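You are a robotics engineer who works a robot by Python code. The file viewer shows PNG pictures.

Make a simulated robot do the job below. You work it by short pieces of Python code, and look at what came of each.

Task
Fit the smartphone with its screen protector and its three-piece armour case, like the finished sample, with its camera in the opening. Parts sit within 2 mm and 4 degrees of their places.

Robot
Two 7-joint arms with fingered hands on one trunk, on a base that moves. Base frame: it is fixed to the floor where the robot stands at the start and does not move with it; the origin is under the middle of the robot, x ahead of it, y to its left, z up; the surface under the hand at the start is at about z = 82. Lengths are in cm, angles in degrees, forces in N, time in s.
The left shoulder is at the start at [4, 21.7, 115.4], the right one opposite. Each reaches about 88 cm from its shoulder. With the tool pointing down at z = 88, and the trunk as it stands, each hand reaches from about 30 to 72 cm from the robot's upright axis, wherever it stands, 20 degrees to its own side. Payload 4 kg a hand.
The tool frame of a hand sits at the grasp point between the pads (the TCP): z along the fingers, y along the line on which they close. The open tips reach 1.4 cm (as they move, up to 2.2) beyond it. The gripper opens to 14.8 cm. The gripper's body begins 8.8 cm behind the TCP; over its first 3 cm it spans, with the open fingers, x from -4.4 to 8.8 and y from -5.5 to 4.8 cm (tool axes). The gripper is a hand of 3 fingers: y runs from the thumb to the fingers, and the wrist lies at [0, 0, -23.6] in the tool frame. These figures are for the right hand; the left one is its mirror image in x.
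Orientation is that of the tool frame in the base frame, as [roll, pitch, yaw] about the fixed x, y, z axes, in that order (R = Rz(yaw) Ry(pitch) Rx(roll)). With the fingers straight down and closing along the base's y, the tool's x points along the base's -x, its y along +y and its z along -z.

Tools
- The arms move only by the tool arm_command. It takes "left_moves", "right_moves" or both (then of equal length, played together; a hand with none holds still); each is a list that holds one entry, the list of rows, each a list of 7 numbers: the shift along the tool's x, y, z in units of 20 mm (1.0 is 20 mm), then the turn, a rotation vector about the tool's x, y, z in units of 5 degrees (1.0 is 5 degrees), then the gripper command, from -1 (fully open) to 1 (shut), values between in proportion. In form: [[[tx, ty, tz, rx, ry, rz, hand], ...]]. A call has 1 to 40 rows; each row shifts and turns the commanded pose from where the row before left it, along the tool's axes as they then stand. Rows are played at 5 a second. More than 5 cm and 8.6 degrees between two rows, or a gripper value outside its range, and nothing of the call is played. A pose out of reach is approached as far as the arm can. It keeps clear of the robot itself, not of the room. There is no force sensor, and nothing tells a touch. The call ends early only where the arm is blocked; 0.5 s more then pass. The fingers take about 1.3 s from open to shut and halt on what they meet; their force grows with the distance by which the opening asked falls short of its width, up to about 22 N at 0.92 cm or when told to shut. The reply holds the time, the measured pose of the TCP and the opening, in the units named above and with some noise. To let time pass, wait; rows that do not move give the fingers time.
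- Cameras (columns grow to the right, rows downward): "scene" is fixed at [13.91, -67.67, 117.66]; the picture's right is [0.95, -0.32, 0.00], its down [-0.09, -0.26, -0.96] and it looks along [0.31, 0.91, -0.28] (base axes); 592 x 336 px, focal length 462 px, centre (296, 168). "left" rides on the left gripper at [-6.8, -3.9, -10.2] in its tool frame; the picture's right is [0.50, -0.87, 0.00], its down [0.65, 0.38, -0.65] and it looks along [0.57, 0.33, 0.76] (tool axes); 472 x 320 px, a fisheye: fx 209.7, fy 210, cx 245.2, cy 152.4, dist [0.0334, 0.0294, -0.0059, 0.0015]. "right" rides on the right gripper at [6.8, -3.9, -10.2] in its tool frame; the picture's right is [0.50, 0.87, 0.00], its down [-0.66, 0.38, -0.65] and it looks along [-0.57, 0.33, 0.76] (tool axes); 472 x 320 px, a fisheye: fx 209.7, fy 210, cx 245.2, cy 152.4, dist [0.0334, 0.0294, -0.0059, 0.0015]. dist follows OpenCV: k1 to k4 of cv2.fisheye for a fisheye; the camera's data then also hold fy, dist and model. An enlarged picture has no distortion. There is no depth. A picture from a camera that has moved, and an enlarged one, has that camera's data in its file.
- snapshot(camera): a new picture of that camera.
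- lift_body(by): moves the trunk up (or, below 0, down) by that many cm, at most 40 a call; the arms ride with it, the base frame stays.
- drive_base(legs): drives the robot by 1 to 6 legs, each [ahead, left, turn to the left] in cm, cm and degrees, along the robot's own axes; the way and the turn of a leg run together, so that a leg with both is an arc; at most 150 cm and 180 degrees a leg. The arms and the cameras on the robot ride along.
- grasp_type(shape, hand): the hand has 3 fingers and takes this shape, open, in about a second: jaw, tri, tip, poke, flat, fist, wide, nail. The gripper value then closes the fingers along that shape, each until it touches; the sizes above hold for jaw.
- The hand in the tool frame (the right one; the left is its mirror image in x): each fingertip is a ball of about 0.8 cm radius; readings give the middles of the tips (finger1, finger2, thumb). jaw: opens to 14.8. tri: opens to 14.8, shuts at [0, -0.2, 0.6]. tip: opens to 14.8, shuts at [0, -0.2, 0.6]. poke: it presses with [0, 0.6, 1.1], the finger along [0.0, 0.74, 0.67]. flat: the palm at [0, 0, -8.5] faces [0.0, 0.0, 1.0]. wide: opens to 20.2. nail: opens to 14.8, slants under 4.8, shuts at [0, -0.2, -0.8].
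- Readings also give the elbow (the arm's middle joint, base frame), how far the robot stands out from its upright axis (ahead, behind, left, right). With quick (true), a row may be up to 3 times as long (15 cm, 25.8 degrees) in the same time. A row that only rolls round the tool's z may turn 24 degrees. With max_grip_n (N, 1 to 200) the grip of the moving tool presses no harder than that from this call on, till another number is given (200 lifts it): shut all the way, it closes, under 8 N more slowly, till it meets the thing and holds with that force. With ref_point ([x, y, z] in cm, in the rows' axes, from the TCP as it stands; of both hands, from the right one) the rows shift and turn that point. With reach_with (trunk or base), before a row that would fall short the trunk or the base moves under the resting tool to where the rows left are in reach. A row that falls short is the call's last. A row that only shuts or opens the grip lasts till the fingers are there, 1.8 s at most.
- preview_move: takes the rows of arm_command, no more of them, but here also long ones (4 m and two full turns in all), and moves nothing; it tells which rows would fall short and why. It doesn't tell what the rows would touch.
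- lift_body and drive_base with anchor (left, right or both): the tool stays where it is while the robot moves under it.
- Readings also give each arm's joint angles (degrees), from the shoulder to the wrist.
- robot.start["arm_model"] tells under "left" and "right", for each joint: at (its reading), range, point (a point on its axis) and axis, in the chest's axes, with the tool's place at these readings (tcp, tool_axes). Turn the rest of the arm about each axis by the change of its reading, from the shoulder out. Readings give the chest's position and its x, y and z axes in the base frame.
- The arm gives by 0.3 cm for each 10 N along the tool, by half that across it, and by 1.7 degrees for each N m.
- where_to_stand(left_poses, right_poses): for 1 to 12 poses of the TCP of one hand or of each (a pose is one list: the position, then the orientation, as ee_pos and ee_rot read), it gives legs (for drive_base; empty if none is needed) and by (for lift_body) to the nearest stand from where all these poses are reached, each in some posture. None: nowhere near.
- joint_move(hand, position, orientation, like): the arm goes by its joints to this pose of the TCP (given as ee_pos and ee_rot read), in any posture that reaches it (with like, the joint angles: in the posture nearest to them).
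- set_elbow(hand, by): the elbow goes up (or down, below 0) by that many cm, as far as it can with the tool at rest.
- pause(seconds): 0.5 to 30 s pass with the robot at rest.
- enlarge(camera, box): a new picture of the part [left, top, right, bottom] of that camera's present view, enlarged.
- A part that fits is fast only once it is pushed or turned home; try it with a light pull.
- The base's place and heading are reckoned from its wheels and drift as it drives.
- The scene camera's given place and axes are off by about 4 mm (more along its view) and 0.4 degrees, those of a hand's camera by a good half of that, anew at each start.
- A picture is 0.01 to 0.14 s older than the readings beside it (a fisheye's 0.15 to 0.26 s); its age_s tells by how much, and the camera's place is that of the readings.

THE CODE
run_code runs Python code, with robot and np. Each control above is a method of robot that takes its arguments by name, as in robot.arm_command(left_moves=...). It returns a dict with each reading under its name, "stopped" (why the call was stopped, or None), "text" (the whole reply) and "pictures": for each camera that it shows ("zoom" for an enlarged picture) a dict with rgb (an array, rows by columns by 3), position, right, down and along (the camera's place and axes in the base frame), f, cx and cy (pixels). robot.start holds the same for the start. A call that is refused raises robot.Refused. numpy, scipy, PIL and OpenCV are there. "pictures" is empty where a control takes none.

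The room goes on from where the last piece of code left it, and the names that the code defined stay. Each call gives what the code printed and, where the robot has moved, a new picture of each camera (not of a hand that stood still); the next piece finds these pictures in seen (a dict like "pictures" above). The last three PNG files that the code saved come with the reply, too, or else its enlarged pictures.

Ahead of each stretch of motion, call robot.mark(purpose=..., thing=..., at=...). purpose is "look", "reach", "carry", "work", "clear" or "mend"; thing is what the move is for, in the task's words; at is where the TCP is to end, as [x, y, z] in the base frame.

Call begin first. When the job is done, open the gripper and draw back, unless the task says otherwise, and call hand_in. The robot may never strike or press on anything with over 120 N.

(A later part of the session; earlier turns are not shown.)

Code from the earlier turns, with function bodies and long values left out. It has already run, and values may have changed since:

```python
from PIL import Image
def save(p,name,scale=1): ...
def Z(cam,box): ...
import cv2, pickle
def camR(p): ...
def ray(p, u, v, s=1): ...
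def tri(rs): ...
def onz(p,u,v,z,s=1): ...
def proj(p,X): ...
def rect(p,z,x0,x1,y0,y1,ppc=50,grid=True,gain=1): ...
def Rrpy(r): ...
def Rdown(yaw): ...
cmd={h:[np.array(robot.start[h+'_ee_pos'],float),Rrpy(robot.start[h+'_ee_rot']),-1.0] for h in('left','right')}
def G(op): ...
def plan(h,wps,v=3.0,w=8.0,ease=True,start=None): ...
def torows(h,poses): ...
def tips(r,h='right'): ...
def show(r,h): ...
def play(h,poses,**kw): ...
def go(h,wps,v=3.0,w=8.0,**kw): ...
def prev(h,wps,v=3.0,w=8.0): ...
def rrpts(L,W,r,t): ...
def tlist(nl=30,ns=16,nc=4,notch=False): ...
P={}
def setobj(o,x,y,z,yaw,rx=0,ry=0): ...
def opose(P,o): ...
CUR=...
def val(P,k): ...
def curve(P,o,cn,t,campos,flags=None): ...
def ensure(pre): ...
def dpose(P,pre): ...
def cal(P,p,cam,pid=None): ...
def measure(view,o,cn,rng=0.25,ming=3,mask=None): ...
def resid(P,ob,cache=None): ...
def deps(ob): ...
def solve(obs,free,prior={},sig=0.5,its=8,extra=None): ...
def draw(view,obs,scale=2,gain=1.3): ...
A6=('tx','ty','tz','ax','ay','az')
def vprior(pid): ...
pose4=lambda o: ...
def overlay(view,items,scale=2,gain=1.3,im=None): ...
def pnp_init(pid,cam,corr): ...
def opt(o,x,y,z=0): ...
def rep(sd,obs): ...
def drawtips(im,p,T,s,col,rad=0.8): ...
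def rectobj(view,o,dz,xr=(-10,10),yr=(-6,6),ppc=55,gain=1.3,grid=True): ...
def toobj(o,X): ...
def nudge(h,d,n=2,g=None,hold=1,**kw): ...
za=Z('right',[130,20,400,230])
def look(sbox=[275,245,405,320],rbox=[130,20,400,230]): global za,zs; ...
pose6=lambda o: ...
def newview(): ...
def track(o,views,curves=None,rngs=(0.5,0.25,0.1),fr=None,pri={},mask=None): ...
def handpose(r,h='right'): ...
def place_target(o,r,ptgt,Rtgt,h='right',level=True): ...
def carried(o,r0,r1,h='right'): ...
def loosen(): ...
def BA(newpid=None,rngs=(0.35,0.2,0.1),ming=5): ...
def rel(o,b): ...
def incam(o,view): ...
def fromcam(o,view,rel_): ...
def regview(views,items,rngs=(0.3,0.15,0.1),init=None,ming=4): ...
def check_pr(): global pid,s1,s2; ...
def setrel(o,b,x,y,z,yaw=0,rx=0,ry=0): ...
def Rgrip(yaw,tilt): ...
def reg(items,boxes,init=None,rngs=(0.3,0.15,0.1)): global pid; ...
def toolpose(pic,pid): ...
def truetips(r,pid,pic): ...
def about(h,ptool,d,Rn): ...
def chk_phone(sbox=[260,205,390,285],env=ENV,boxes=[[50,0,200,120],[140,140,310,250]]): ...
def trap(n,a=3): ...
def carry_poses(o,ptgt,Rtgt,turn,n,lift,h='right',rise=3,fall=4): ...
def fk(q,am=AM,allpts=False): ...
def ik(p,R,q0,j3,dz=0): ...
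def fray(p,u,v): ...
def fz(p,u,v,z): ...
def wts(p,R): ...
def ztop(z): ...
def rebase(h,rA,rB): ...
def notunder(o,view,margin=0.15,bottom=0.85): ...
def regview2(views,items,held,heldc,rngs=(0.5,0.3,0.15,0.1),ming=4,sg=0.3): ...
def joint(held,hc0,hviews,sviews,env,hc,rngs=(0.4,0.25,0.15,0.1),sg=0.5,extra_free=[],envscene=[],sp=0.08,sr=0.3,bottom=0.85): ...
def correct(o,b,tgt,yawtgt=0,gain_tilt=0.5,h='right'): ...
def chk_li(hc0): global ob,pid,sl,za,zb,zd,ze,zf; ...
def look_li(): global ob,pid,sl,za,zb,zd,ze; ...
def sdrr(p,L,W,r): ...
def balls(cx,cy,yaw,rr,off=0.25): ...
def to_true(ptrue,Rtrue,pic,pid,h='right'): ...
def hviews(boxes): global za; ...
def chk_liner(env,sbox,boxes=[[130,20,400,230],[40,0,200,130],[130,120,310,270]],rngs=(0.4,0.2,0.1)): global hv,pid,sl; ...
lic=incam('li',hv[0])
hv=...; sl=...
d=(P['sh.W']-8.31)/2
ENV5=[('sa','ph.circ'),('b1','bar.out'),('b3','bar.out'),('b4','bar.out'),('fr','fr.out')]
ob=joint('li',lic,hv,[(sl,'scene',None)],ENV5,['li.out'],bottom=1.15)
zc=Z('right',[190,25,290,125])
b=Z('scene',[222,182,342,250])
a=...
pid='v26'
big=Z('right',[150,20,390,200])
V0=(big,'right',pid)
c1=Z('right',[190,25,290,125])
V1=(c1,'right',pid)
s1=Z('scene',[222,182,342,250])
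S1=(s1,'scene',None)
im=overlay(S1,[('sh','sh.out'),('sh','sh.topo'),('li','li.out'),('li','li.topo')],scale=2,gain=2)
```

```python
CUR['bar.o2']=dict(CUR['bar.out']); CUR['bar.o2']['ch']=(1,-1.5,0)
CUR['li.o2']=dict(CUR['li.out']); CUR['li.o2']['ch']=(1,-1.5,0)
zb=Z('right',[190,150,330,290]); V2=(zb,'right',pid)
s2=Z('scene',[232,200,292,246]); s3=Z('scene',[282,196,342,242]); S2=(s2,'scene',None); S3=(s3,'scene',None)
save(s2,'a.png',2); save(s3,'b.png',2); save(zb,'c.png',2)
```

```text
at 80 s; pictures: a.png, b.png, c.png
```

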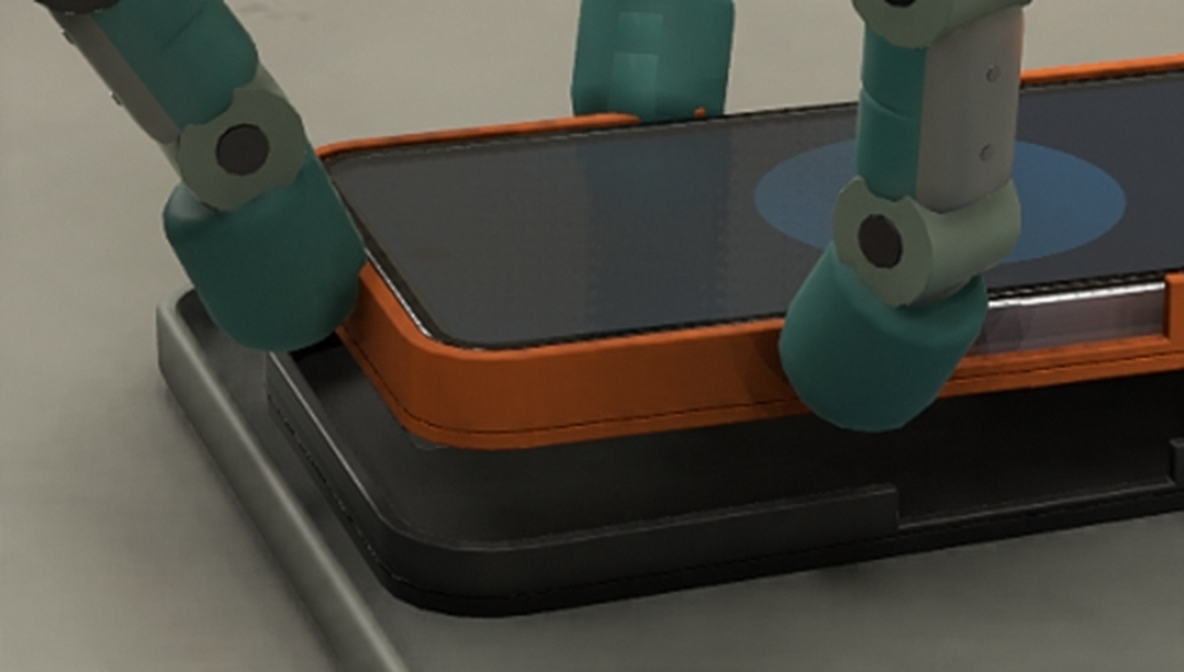

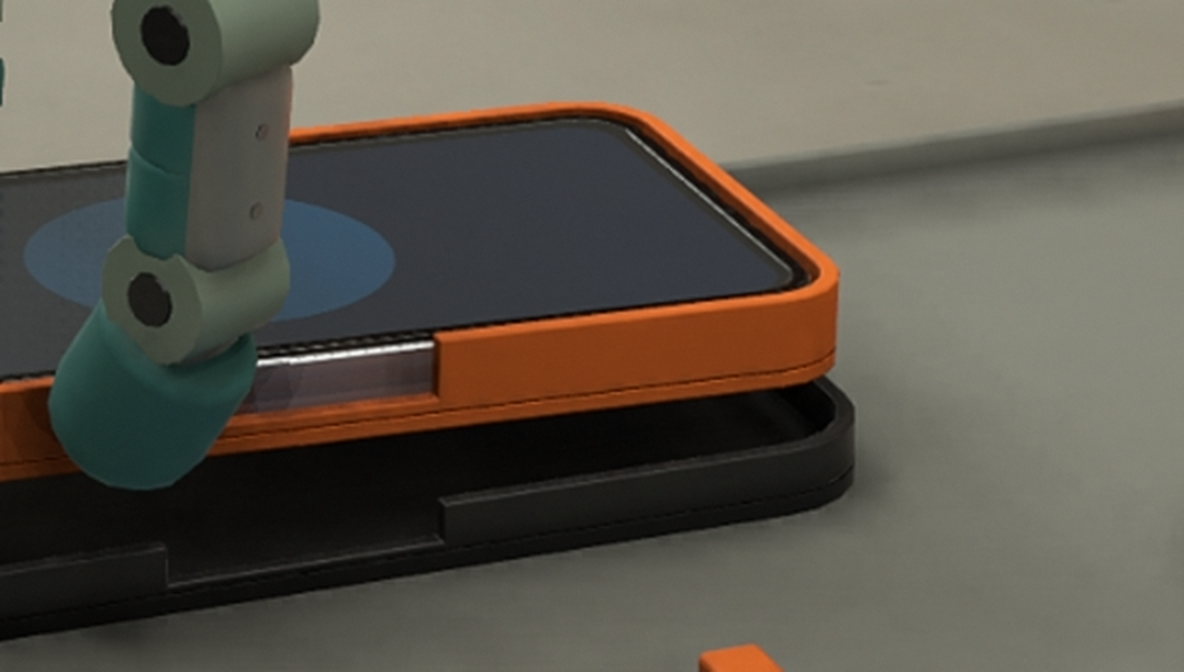

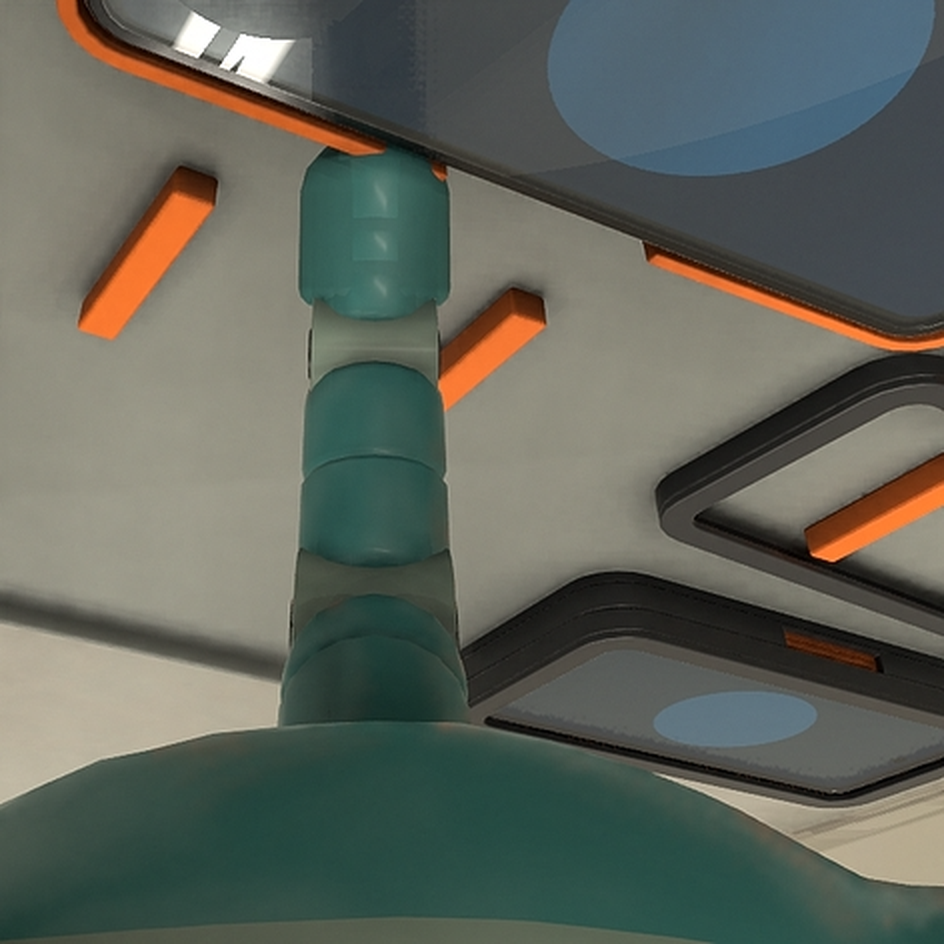

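```python
def joint2(held,hc0,hviews,sviews,env,hc,sc,rngs=(0.3,0.2,0.12,0.08),sg=0.5,extra_free=[],envscene=[],sp=0.08,sr=0.3,bottom=0.85,envmax={}):
    pid=hviews[0][2]
    def extra(P):
        a,A=incam(held,hviews[0]); return np.r_[(a-hc0[0])/sp,np.degrees((A*hc0[1].inv()).as_rotvec())/sr]
    fromcam(held,hviews[0],hc0)
    for rng in rngs:
        ob=[measure(v,o,cn,min(rng,envmax.get(o,9)),ming=3 if cn!='ph.circ' else 2,mask=notunder(held,v,bottom=bottom,margin=0.5)) for v in hviews for o,cn in env]
        ob+=[measure(v,o,cn,min(rng,0.12),ming=3,mask=notunder(held,v,bottom=bottom,margin=0.5)) for v in sviews for o,cn in envscene]
        ob+=[measure(v,held,cn,min(rng,0.1),ming=3) for v in hviews for cn in hc]
        ob+=[measure(v,held,cn,rng,ming=3) for v in sviews for cn in sc]
        sd=solve(ob,[pid+'.'+a for a in A6]+pose6(held)+extra_free,{pid+'.'+a:(0,sg) for a in A6},its=6,extra=extra)
    print(pid,np.array([P[pid+'.'+a] for a in A6]),extra(P).round(1),[(b['view'][1][0],b['o'],b['cn'],len(b['t']),float(np.median(np.abs(resid(P,b))).round(2))) for b in ob if len(b['t'])])
    print({k:round(float(v),3) for k,v in sd.items()})
    return ob
ENV6=[('sa','ph.circ'),('b1','bar.o2'),('b3','bar.o2'),('b4','bar.o2'),('fr','fr.out'),('sh','sh.out')]
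for a in A6: P['v26.'+a]=P['v25.'+a]
ob=joint2('li',lic,[V0,V1,V2],[S2,S3],ENV6,['li.o2'],['li.o2'],envmax={'sh':0.08})
rel('li','sh')
im=overlay(V1,[('sh','sh.out'),('sh','sh.topi'),('sh','sh.topo'),('li','li.out'),('li','li.topo')],scale=2,gain=2.0); Image.fromarray(im).save('a.png')
im=overlay(V2,[('li','li.out'),('b3','bar.out'),('b4','bar.out'),('fr','fr.out'),('b1','bar.out'),('sa','ph.circ')],scale=2,gain=1.5); Image.fromarray(im).save('b.png')
im=overlay(S1,[('sh','sh.out'),('sh','sh.topo'),('li','li.out'),('li','li.topo')],scale=2,gain=2); Image.fromarray(im).save('c.png')
```

```text
v26 [ 0.402  0.161  0.357 -0.173 -1.285 -0.755] [ 0.6  0.1 -0.6  0.9  4.6  1.2] [('r', 'b1', 'bar.o2', 40, 0.2), ('r', 'b3', 'bar.o2', 108, 0.28), ('r', 'b4', 'bar.o2', 15, 1.54), ('r', 'fr', 'fr.out', 1, 1.07), ('r', 'sh', 'sh.out', 12, 0.21), ('r', 'sh', 'sh.out', 9, 0.41), ('r', 'sa', 'ph.circ', 8, 1.75), ('r', 'b1', 'bar.o2', 51, 0.55), ('r', 'b3', 'bar.o2', 108, 0.56), ('r', 'b4', 'bar.o2', 4, 0.32), ('r', 'fr', 'fr.out', 1, 1.6), ('r', 'li', 'li.o2', 38, 0.33), ('r', 'li', 'li.o2', 15, 1.34), ('r', 'li', 'li.o2', 21, 0.19), ('s', 'li', 'li.o2', 24, 0.35), ('s', 'li', 'li.o2', 41, 0.58)]
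{'v26.tx': 0.013, 'v26.ty': 0.021, 'v26.tz': 0.01, 'v26.ax': 0.054, 'v26.ay': 0.039, 'v26.az': 0.031, 'li.x': 0.006, 'li.y': 0.007, 'li.z': 0.004, 'li.yaw': 0.042, 'li.rx': 0.039, 'li.ry': 0.024}
li in sh [0.247 0.035 2.073] [-0.101  2.169  0.631]
at 80 s; pictures: a.png, b.png, c.png
```

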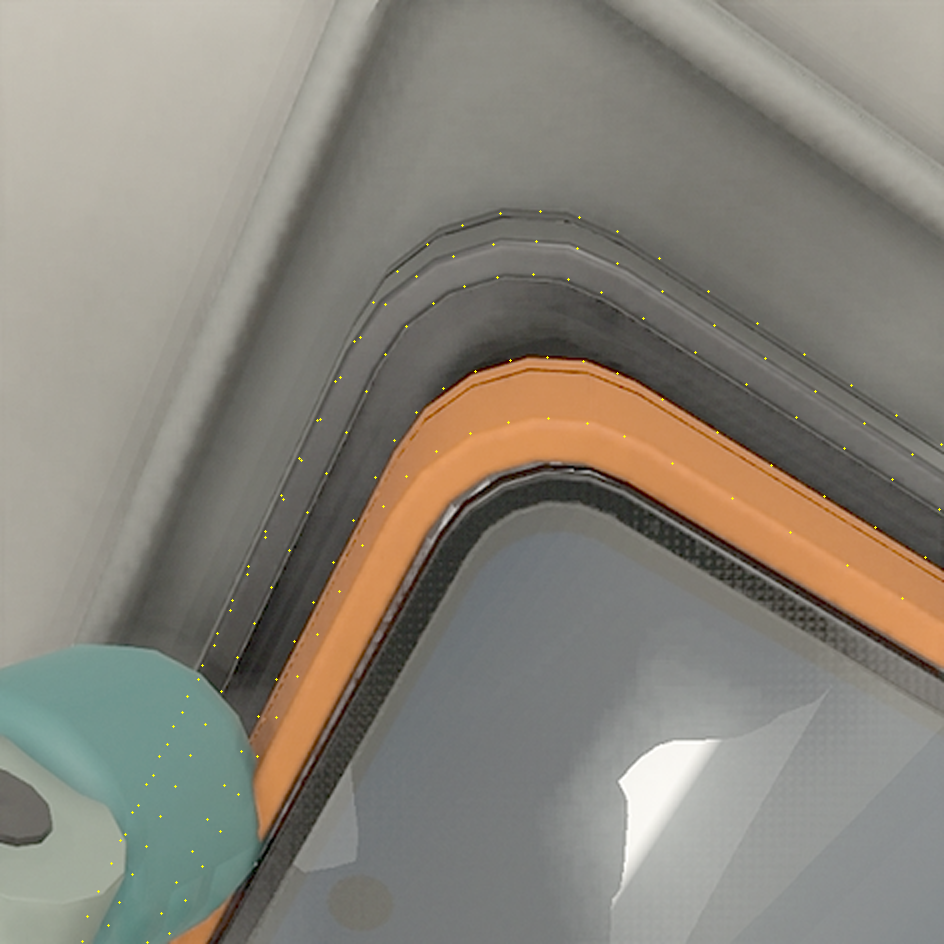

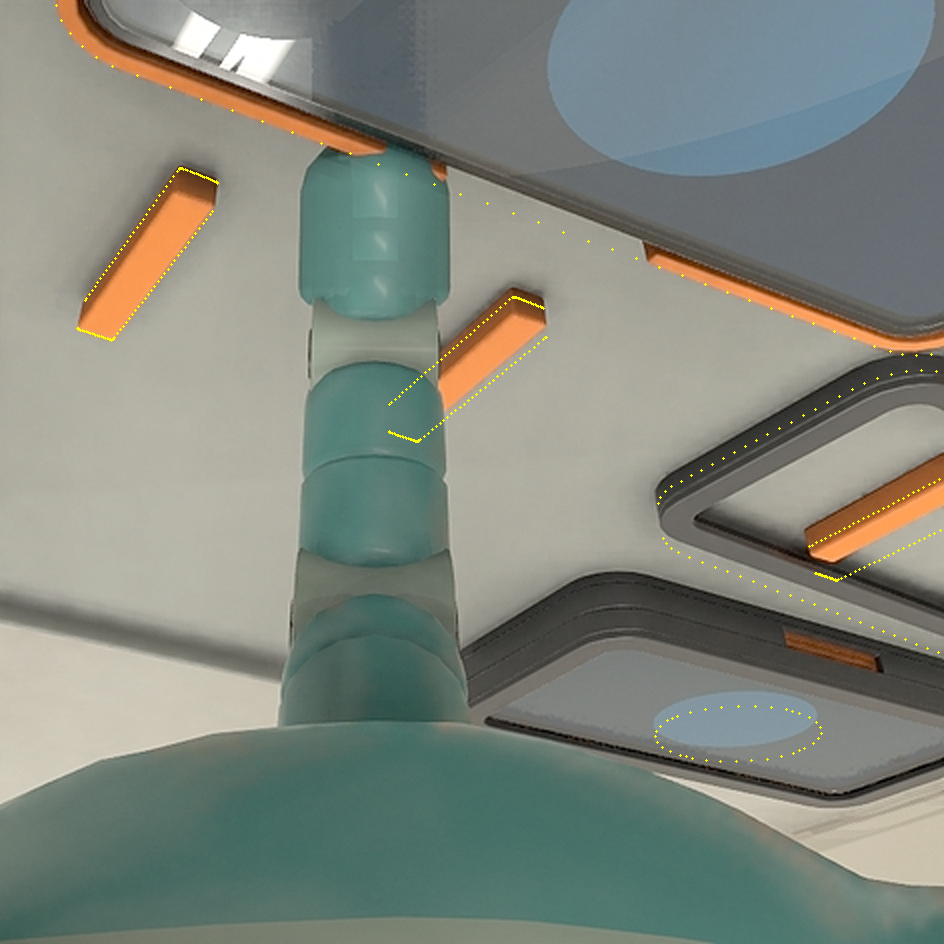

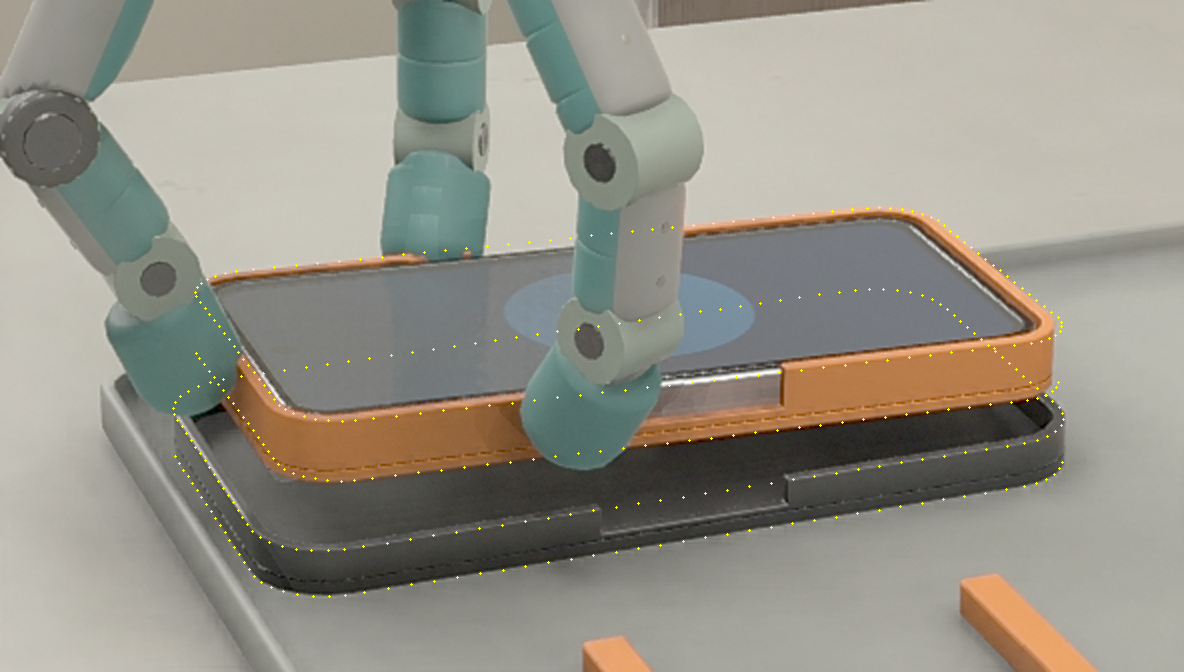

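```python
for v in (V0,V1,V2): print(v[0]['position'],v[0]['along'],v[0]['f'])
for a in A6: P['v26.'+a]=P['v25.'+a]
fromcam('li',V0,lic)
im=overlay(V2,[('li','li.out'),('b3','bar.out'),('b4','bar.out'),('fr','fr.out'),('b1','bar.out'),('sa','ph.circ')],scale=2,gain=1.5); Image.fromarray(im).save('a.png')
for rng in (1.2,0.8,0.5,0.3,0.15):
    ob=[measure(V2,o,cn,rng,ming=3 if cn!='ph.circ' else 2,mask=notunder('li',V2,margin=0.5)) for o,cn in [('sa','ph.circ'),('b1','bar.o2'),('b3','bar.o2'),('b4','bar.o2')]+([('fr','fr.out')] if rng<0.6 else [])]
    ob+=[measure(V1,'sh','sh.out',0.08,ming=3,mask=notunder('li',V1,margin=0.5))]
    solve(ob,[pid+'.'+a for a in A6],{pid+'.'+a:(0,0.4) for a in A6},its=6); fromcam('li',V0,lic)
    print(rng,np.array([P[pid+'.'+a] for a in A6]),[(b['o'],len(b['t']),float(np.median(np.abs(resid(P,b))).round(2))) for b in ob if len(b['t'])])
rel('li','sh')
im=overlay(V2,[('li','li.out'),('b3','bar.out'),('b4','bar.out'),('fr','fr.out'),('b1','bar.out'),('sa','ph.circ')],scale=2,gain=1.5); Image.fromarray(im).save('b.png')
im=overlay(V1,[('sh','sh.out'),('sh','sh.topi'),('sh','sh.topo'),('li','li.out'),('li','li.topo')],scale=2,gain=2.0); Image.fromarray(im).save('c.png')
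```

```text
[28.47 15.5  96.13] [ 0.347 -0.559 -0.752] 320.3
[28.47 15.5  96.13] [ 0.347 -0.559 -0.752] 835.9
[28.47 15.5  96.13] [ 0.347 -0.559 -0.752] 586.9
1.2 [-0.015  0.361  0.126  0.146  0.032  0.199] [('sa', 39, 0.45), ('b1', 55, 0.43), ('b3', 108, 0.28), ('b4', 71, 0.49), ('sh', 7, 0.28)]
0.8 [ 0.047  0.34   0.16   0.061 -0.104  0.294] [('sa', 38, 0.17), ('b1', 65, 0.4), ('b3', 108, 0.33), ('b4', 70, 0.41), ('sh', 9, 0.06)]
0.5 [ 0.073  0.306  0.181 -0.019 -0.177  0.228] [('sa', 40, 0.12), ('b1', 68, 0.66), ('b3', 108, 0.4), ('b4', 68, 0.36), ('fr', 42, 0.24), ('sh', 10, 0.15)]
0.3 [ 0.061  0.31   0.172 -0.006 -0.158  0.225] [('sa', 40, 0.11), ('b1', 70, 0.61), ('b3', 108, 0.32), ('b4', 66, 0.34), ('fr', 43, 0.26), ('sh', 9, 0.14)]
0.15 [ 0.069  0.309  0.179 -0.011 -0.168  0.235] [('sa', 40, 0.13), ('b1', 67, 0.61), ('b3', 108, 0.4), ('b4', 65, 0.34), ('fr', 43, 0.26), ('sh', 9, 0.17)]
li in sh [ 0.149 -0.014  2.351] [-0.098  1.913  0.   ]
at 80 s; pictures: a.png, b.png, c.png
```

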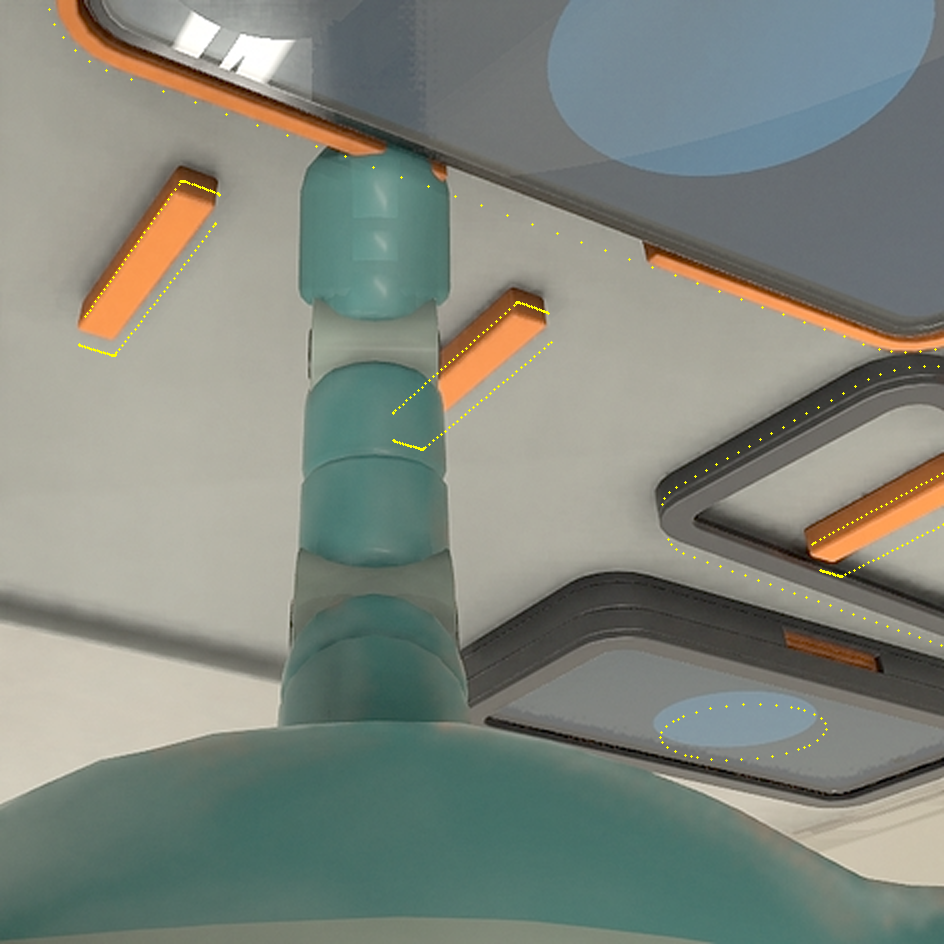

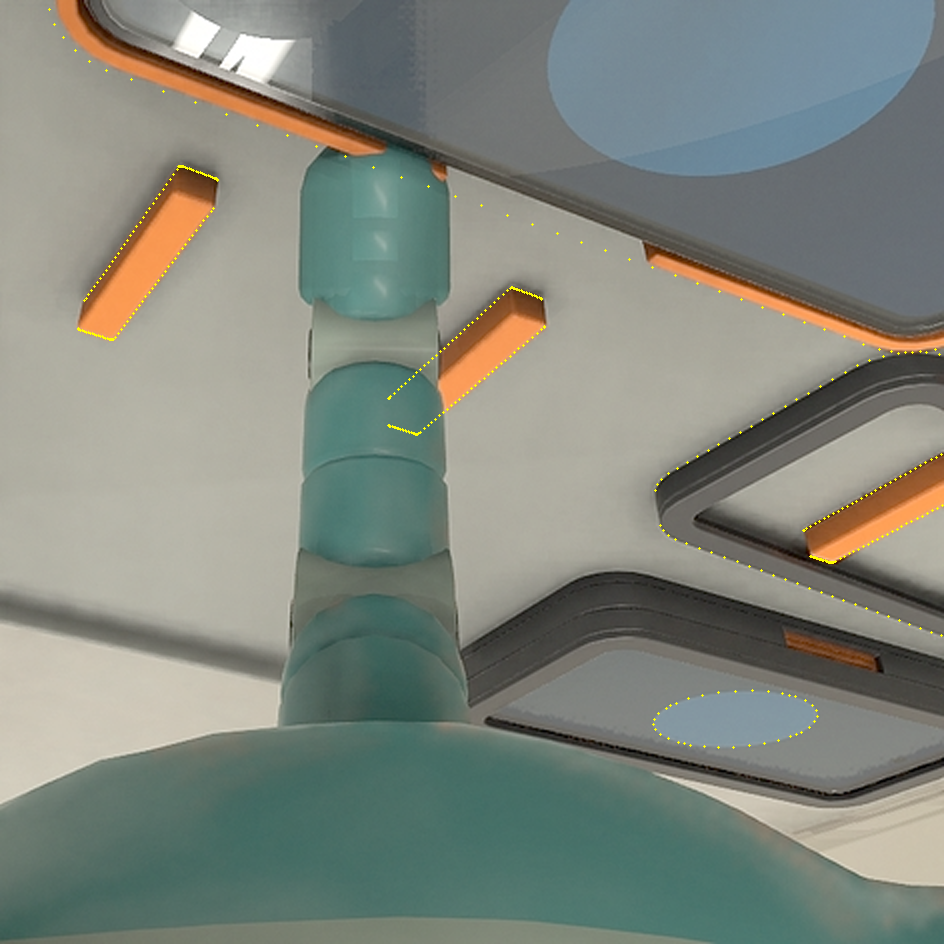

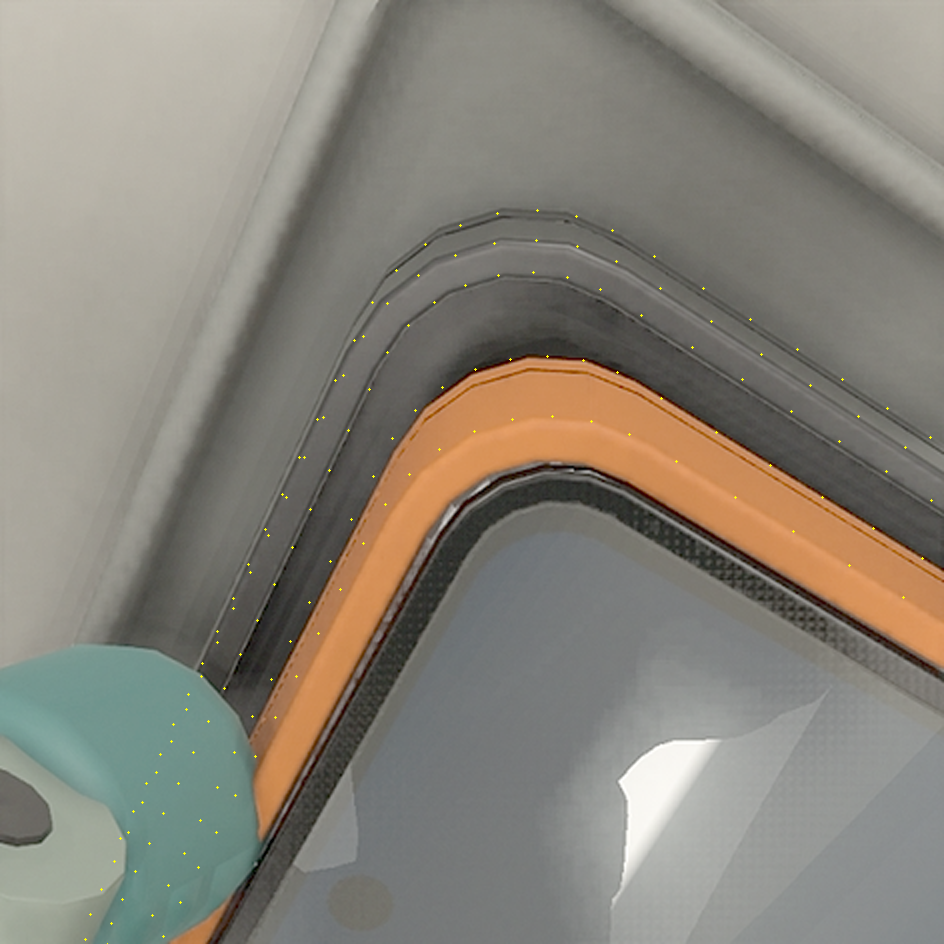

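```python
z4=Z('right',[270,150,400,280]); V3=(z4,'right',pid)
P['li.z']-=0.2
for rng in (0.4,0.25,0.15,0.08):
    ob=[measure(v,'li','li.o2',rng,ming=5) for v in (V0,V1,V2,V3,S2,S3)]
    sd=solve(ob,pose6('li'),{},its=6)
print([(len(b['t']),float(np.median(np.abs(resid(P,b))).round(2))) for b in ob if len(b['t'])],sd)
rel('li','sh')
print(incam('li',V0)[0]-lic[0],np.degrees((incam('li',V0)[1]*lic[1].inv()).as_rotvec()))
im=overlay(V0,[('li','li.out'),('li','li.topo'),('li','li.topi')],scale=2,gain=1.5); Image.fromarray(im).save('a.png')
im=overlay(V1,[('sh','sh.out'),('sh','sh.topi'),('sh','sh.topo'),('li','li.out'),('li','li.topo')],scale=2,gain=2.0); Image.fromarray(im).save('b.png')
im=overlay(S1,[('sh','sh.out'),('sh','sh.topo'),('li','li.out'),('li','li.topo')],scale=2,gain=2); Image.fromarray(im).save('c.png')
```

```text
[(42, 0.35), (11, 0.82), (20, 0.16), (11, 0.02), (24, 0.18), (24, 0.21)] {'li.x': np.float64(0.003867982312871269), 'li.y': np.float64(0.003102407729330399), 'li.z': np.float64(0.002006530917031167), 'li.yaw': np.float64(0.03361350114542273), 'li.rx': np.float64(0.033651894518009075), 'li.ry': np.float64(0.021895301311421474)}
li in sh [ 0.223 -0.138  2.15 ] [-0.187  1.743 -0.219]
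[ 0.005 -0.024  0.246] [-0.158 -0.068  0.232]
at 80 s; pictures: a.png, b.png, c.png
```

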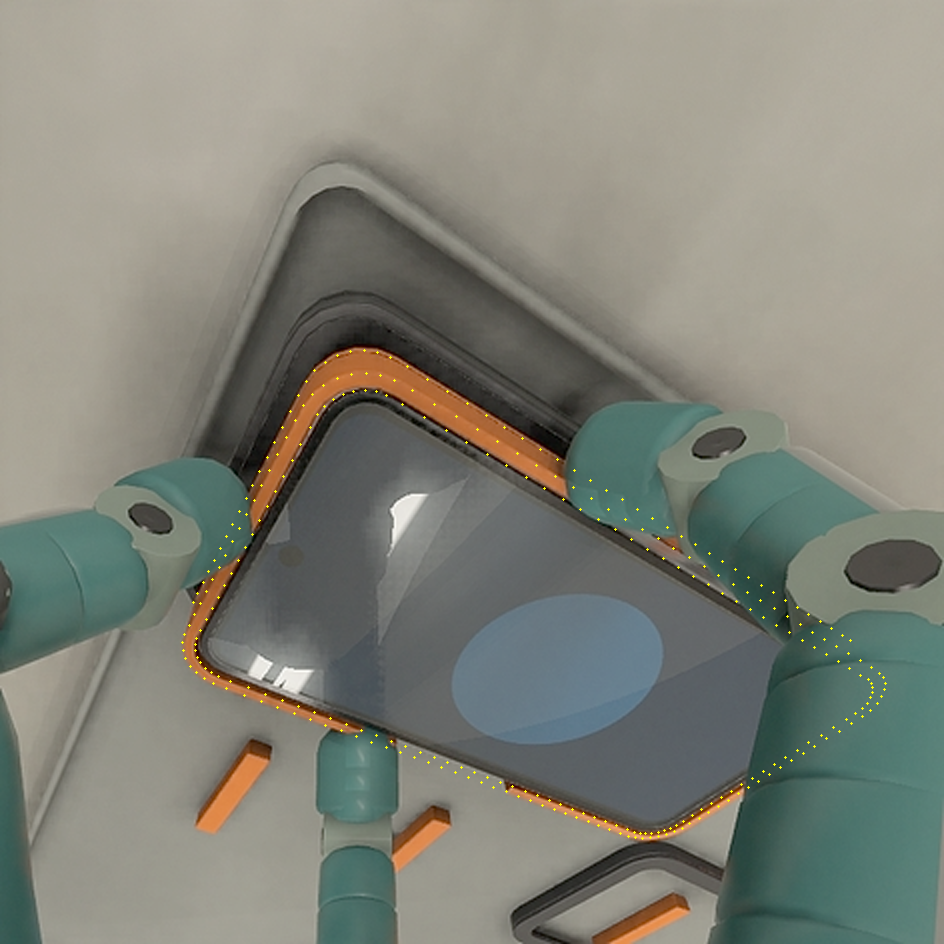

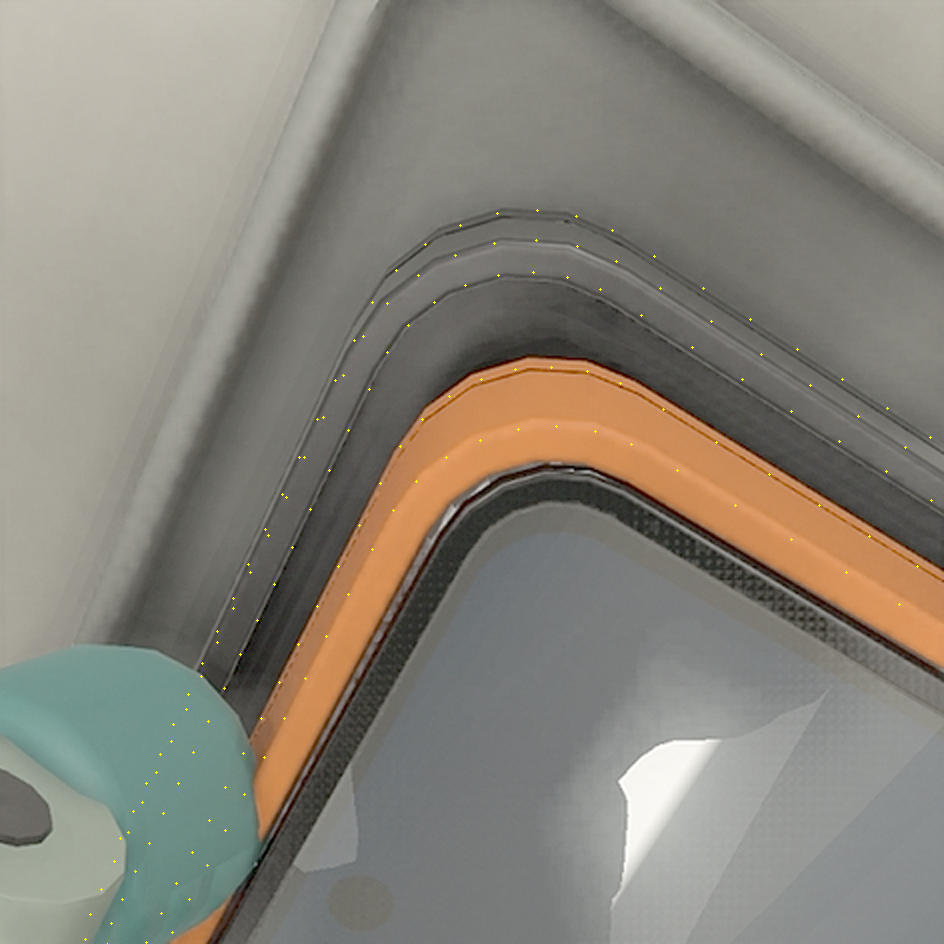

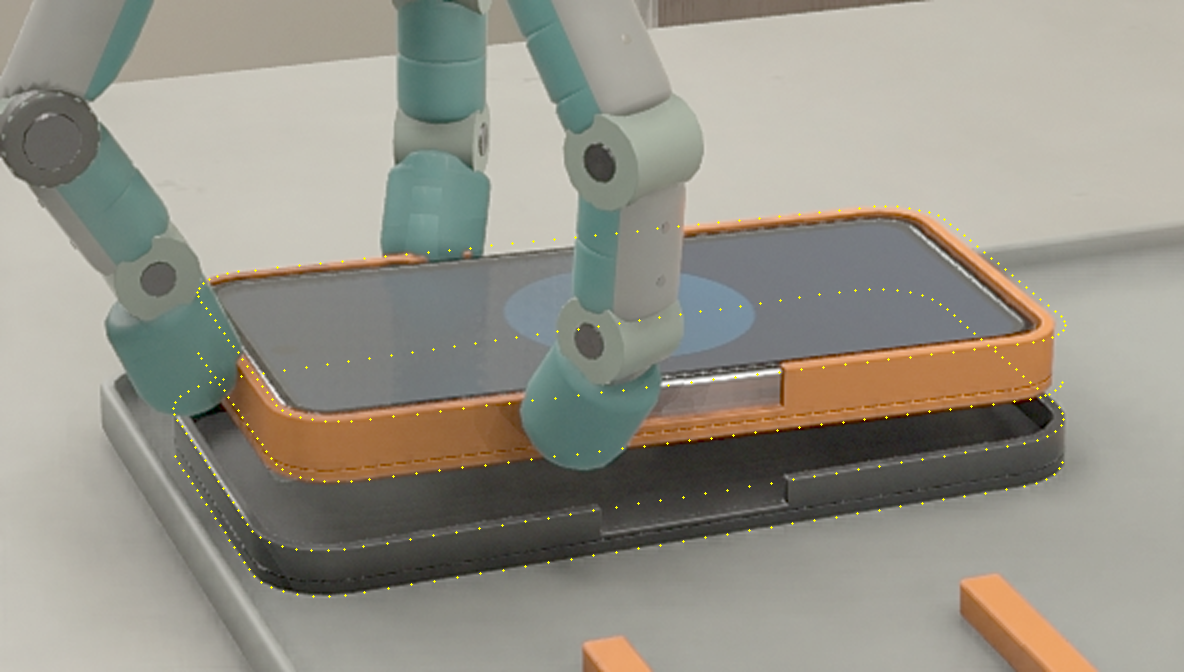

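```python
def showobs(ob,view,scale=2,gain=1.5,items=()):
    im=overlay(view,items,scale=scale,gain=gain)
    for b in ob:
        if b['view'] is view:
            for e in b['e']: cv2.circle(im,tuple(np.round((e+.5)*scale-.5).astype(int).tolist()),2,(0,0,255),-1)
    return im
for rng,sig in ((0.4,4),(0.3,3),(0.25,2),(0.2,2)):
    ob=[measure(v,'li','li.o2',rng,ming=3) for v in (V0,V1,V2,V3,S1,S2,S3)]
    sd=solve(ob,pose6('li'),{},its=6,sig=sig)
print([(len(b['t']),float(np.median((resid(P,b))).round(2)),float(np.median(np.abs(resid(P,b))).round(2))) for b in ob if len(b['t'])],sd)
rel('li','sh')
Image.fromarray(showobs(ob,V0,items=[('li','li.out')])).save('a.png')
Image.fromarray(showobs(ob,V1,items=[('li','li.out')])).save('b.png')
Image.fromarray(showobs(ob,S1,items=[('li','li.out')])).save('c.png')
```

```text
[(51, -0.27, 1.11), (17, 0.71, 2.12), (20, -0.54, 0.7), (19, -0.18, 0.52), (71, -0.51, 0.76), (34, -0.55, 0.55), (44, 0.41, 0.83)] {'li.x': np.float64(0.010382114430261661), 'li.y': np.float64(0.010276937295491732), 'li.z': np.float64(0.007931460230354358), 'li.yaw': np.float64(0.10862661695751429), 'li.rx': np.float64(0.13390135734161152), 'li.ry': np.float64(0.07482461639055506)}
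li in sh [ 0.175 -0.118  2.138] [-0.288  1.631 -0.533]
at 80 s; pictures: a.png, b.png, c.png
```

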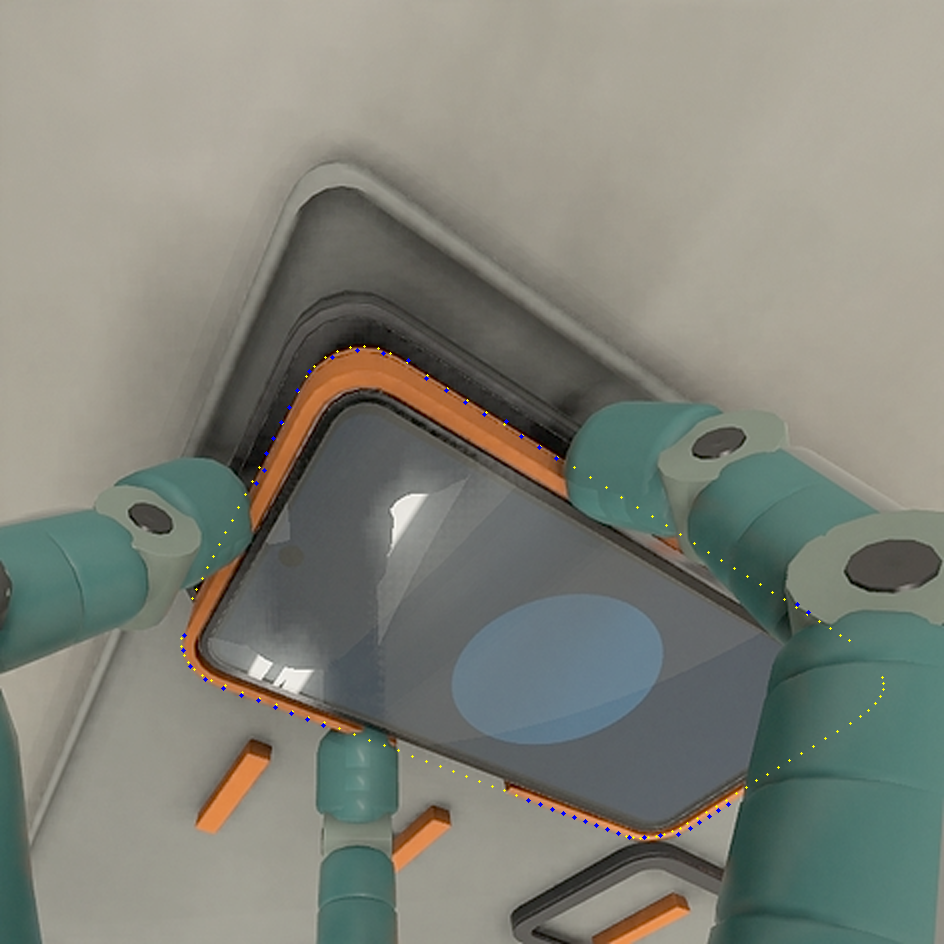

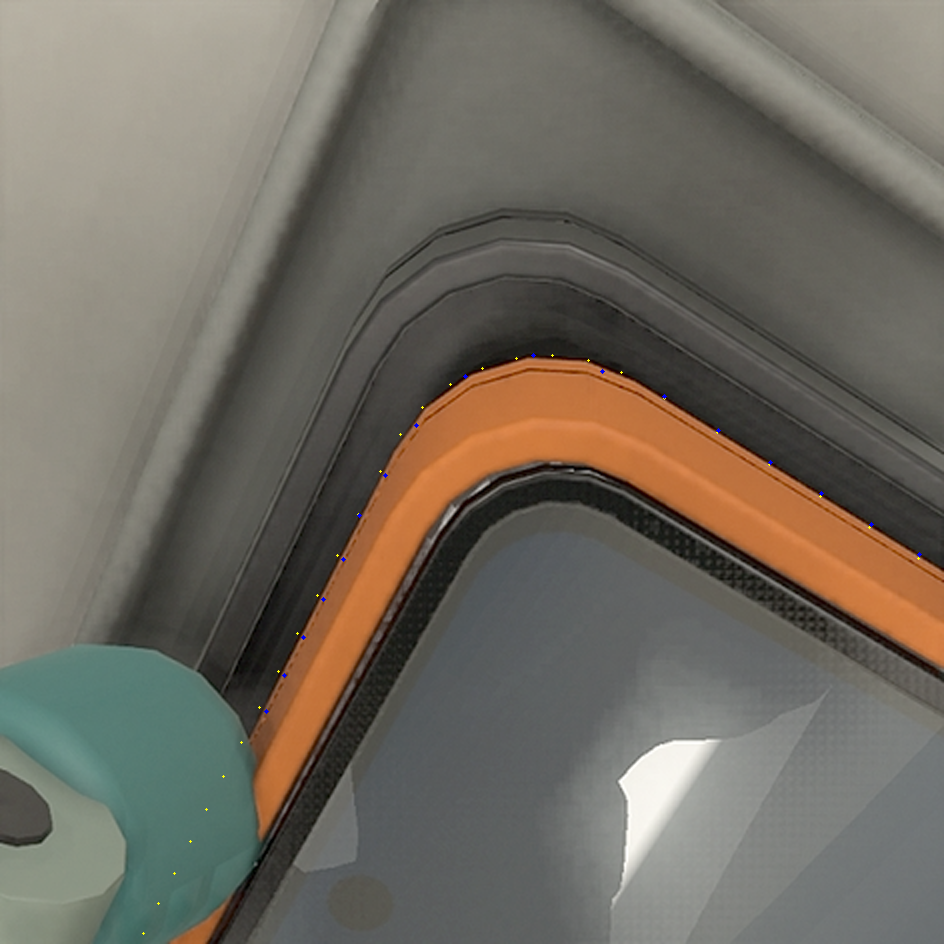

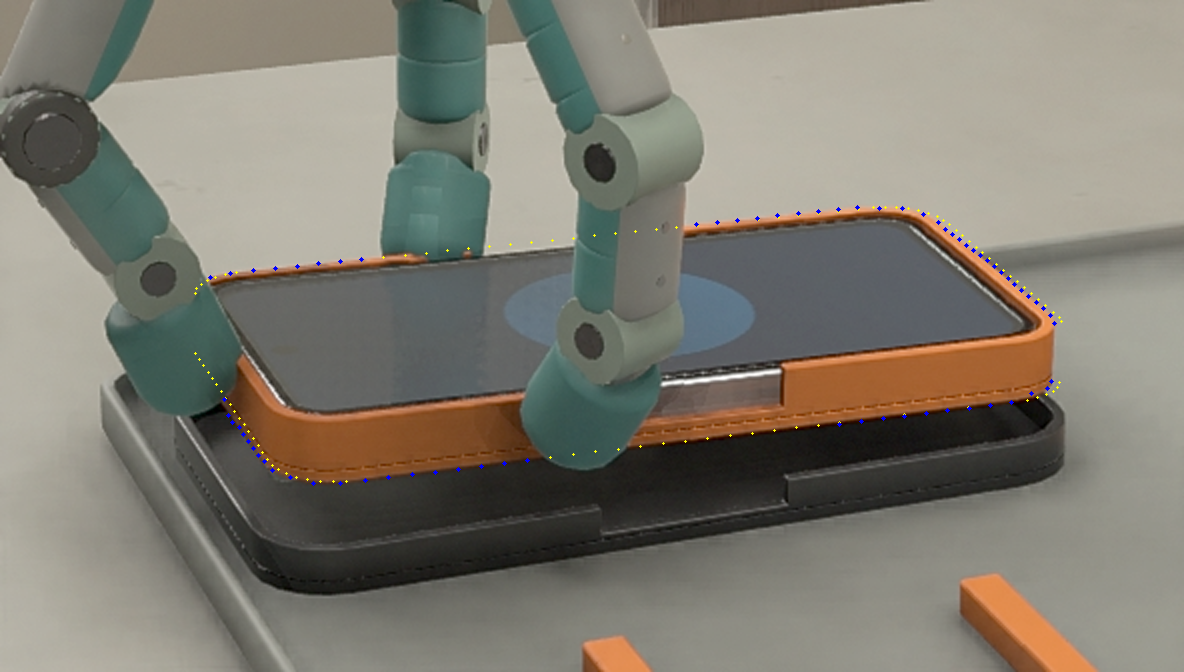

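```python
Psave=dict(P)
for rng,sig in ((0.25,2),(0.2,1.5),(0.12,1)):
    ob=[measure(v,'li','li.o2',rng,ming=3) for v in (V0,V1,V2,V3,S1,S2,S3)]
    sd=solve(ob,pose6('li')+['li.L','li.W','li.r','li.h'],{'li.h':(1.14,0.05),'li.r':(1.2,0.1)},its=6,sig=sig)
print([(len(b['t']),float(np.median((resid(P,b))).round(2)),float(np.median(np.abs(resid(P,b))).round(2))) for b in ob if len(b['t'])])
print({k:(round(float(P[k]),3),round(float(v),3)) for k,v in sd.items()})
rel('li','sh')
Image.fromarray(showobs(ob,V1,items=[('li','li.out')])).save('a.png')
Image.fromarray(showobs(ob,S2,gain=2,items=[('li','li.out'),('sh','sh.out'),('sh','sh.topi')])).save('b.png')
Image.fromarray(showobs(ob,S3,gain=2,items=[('li','li.out'),('sh','sh.out'),('sh','sh.topi')])).save('c.png')
```

```text
[(42, -0.16, 0.47), (18, 0.09, 0.44), (20, 0.06, 0.21), (13, 0.18, 0.22), (67, -0.14, 0.25), (28, 0.11, 0.26), (44, -0.01, 0.17)]
{'li.x': (37.786, 0.008), 'li.y': (8.806, 0.01), 'li.z': (85.441, 0.012), 'li.yaw': (2.291, 0.066), 'li.rx': (-0.854, 0.159), 'li.ry': (1.707, 0.043), 'li.L': (15.174, 0.019), 'li.W': (7.753, 0.026), 'li.r': (1.175, 0.024), 'li.h': (1.238, 0.03)}
li in sh [ 0.129 -0.077  2.178] [-0.854  1.707 -0.189]
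at 80 s; pictures: a.png, b.png, c.png
```

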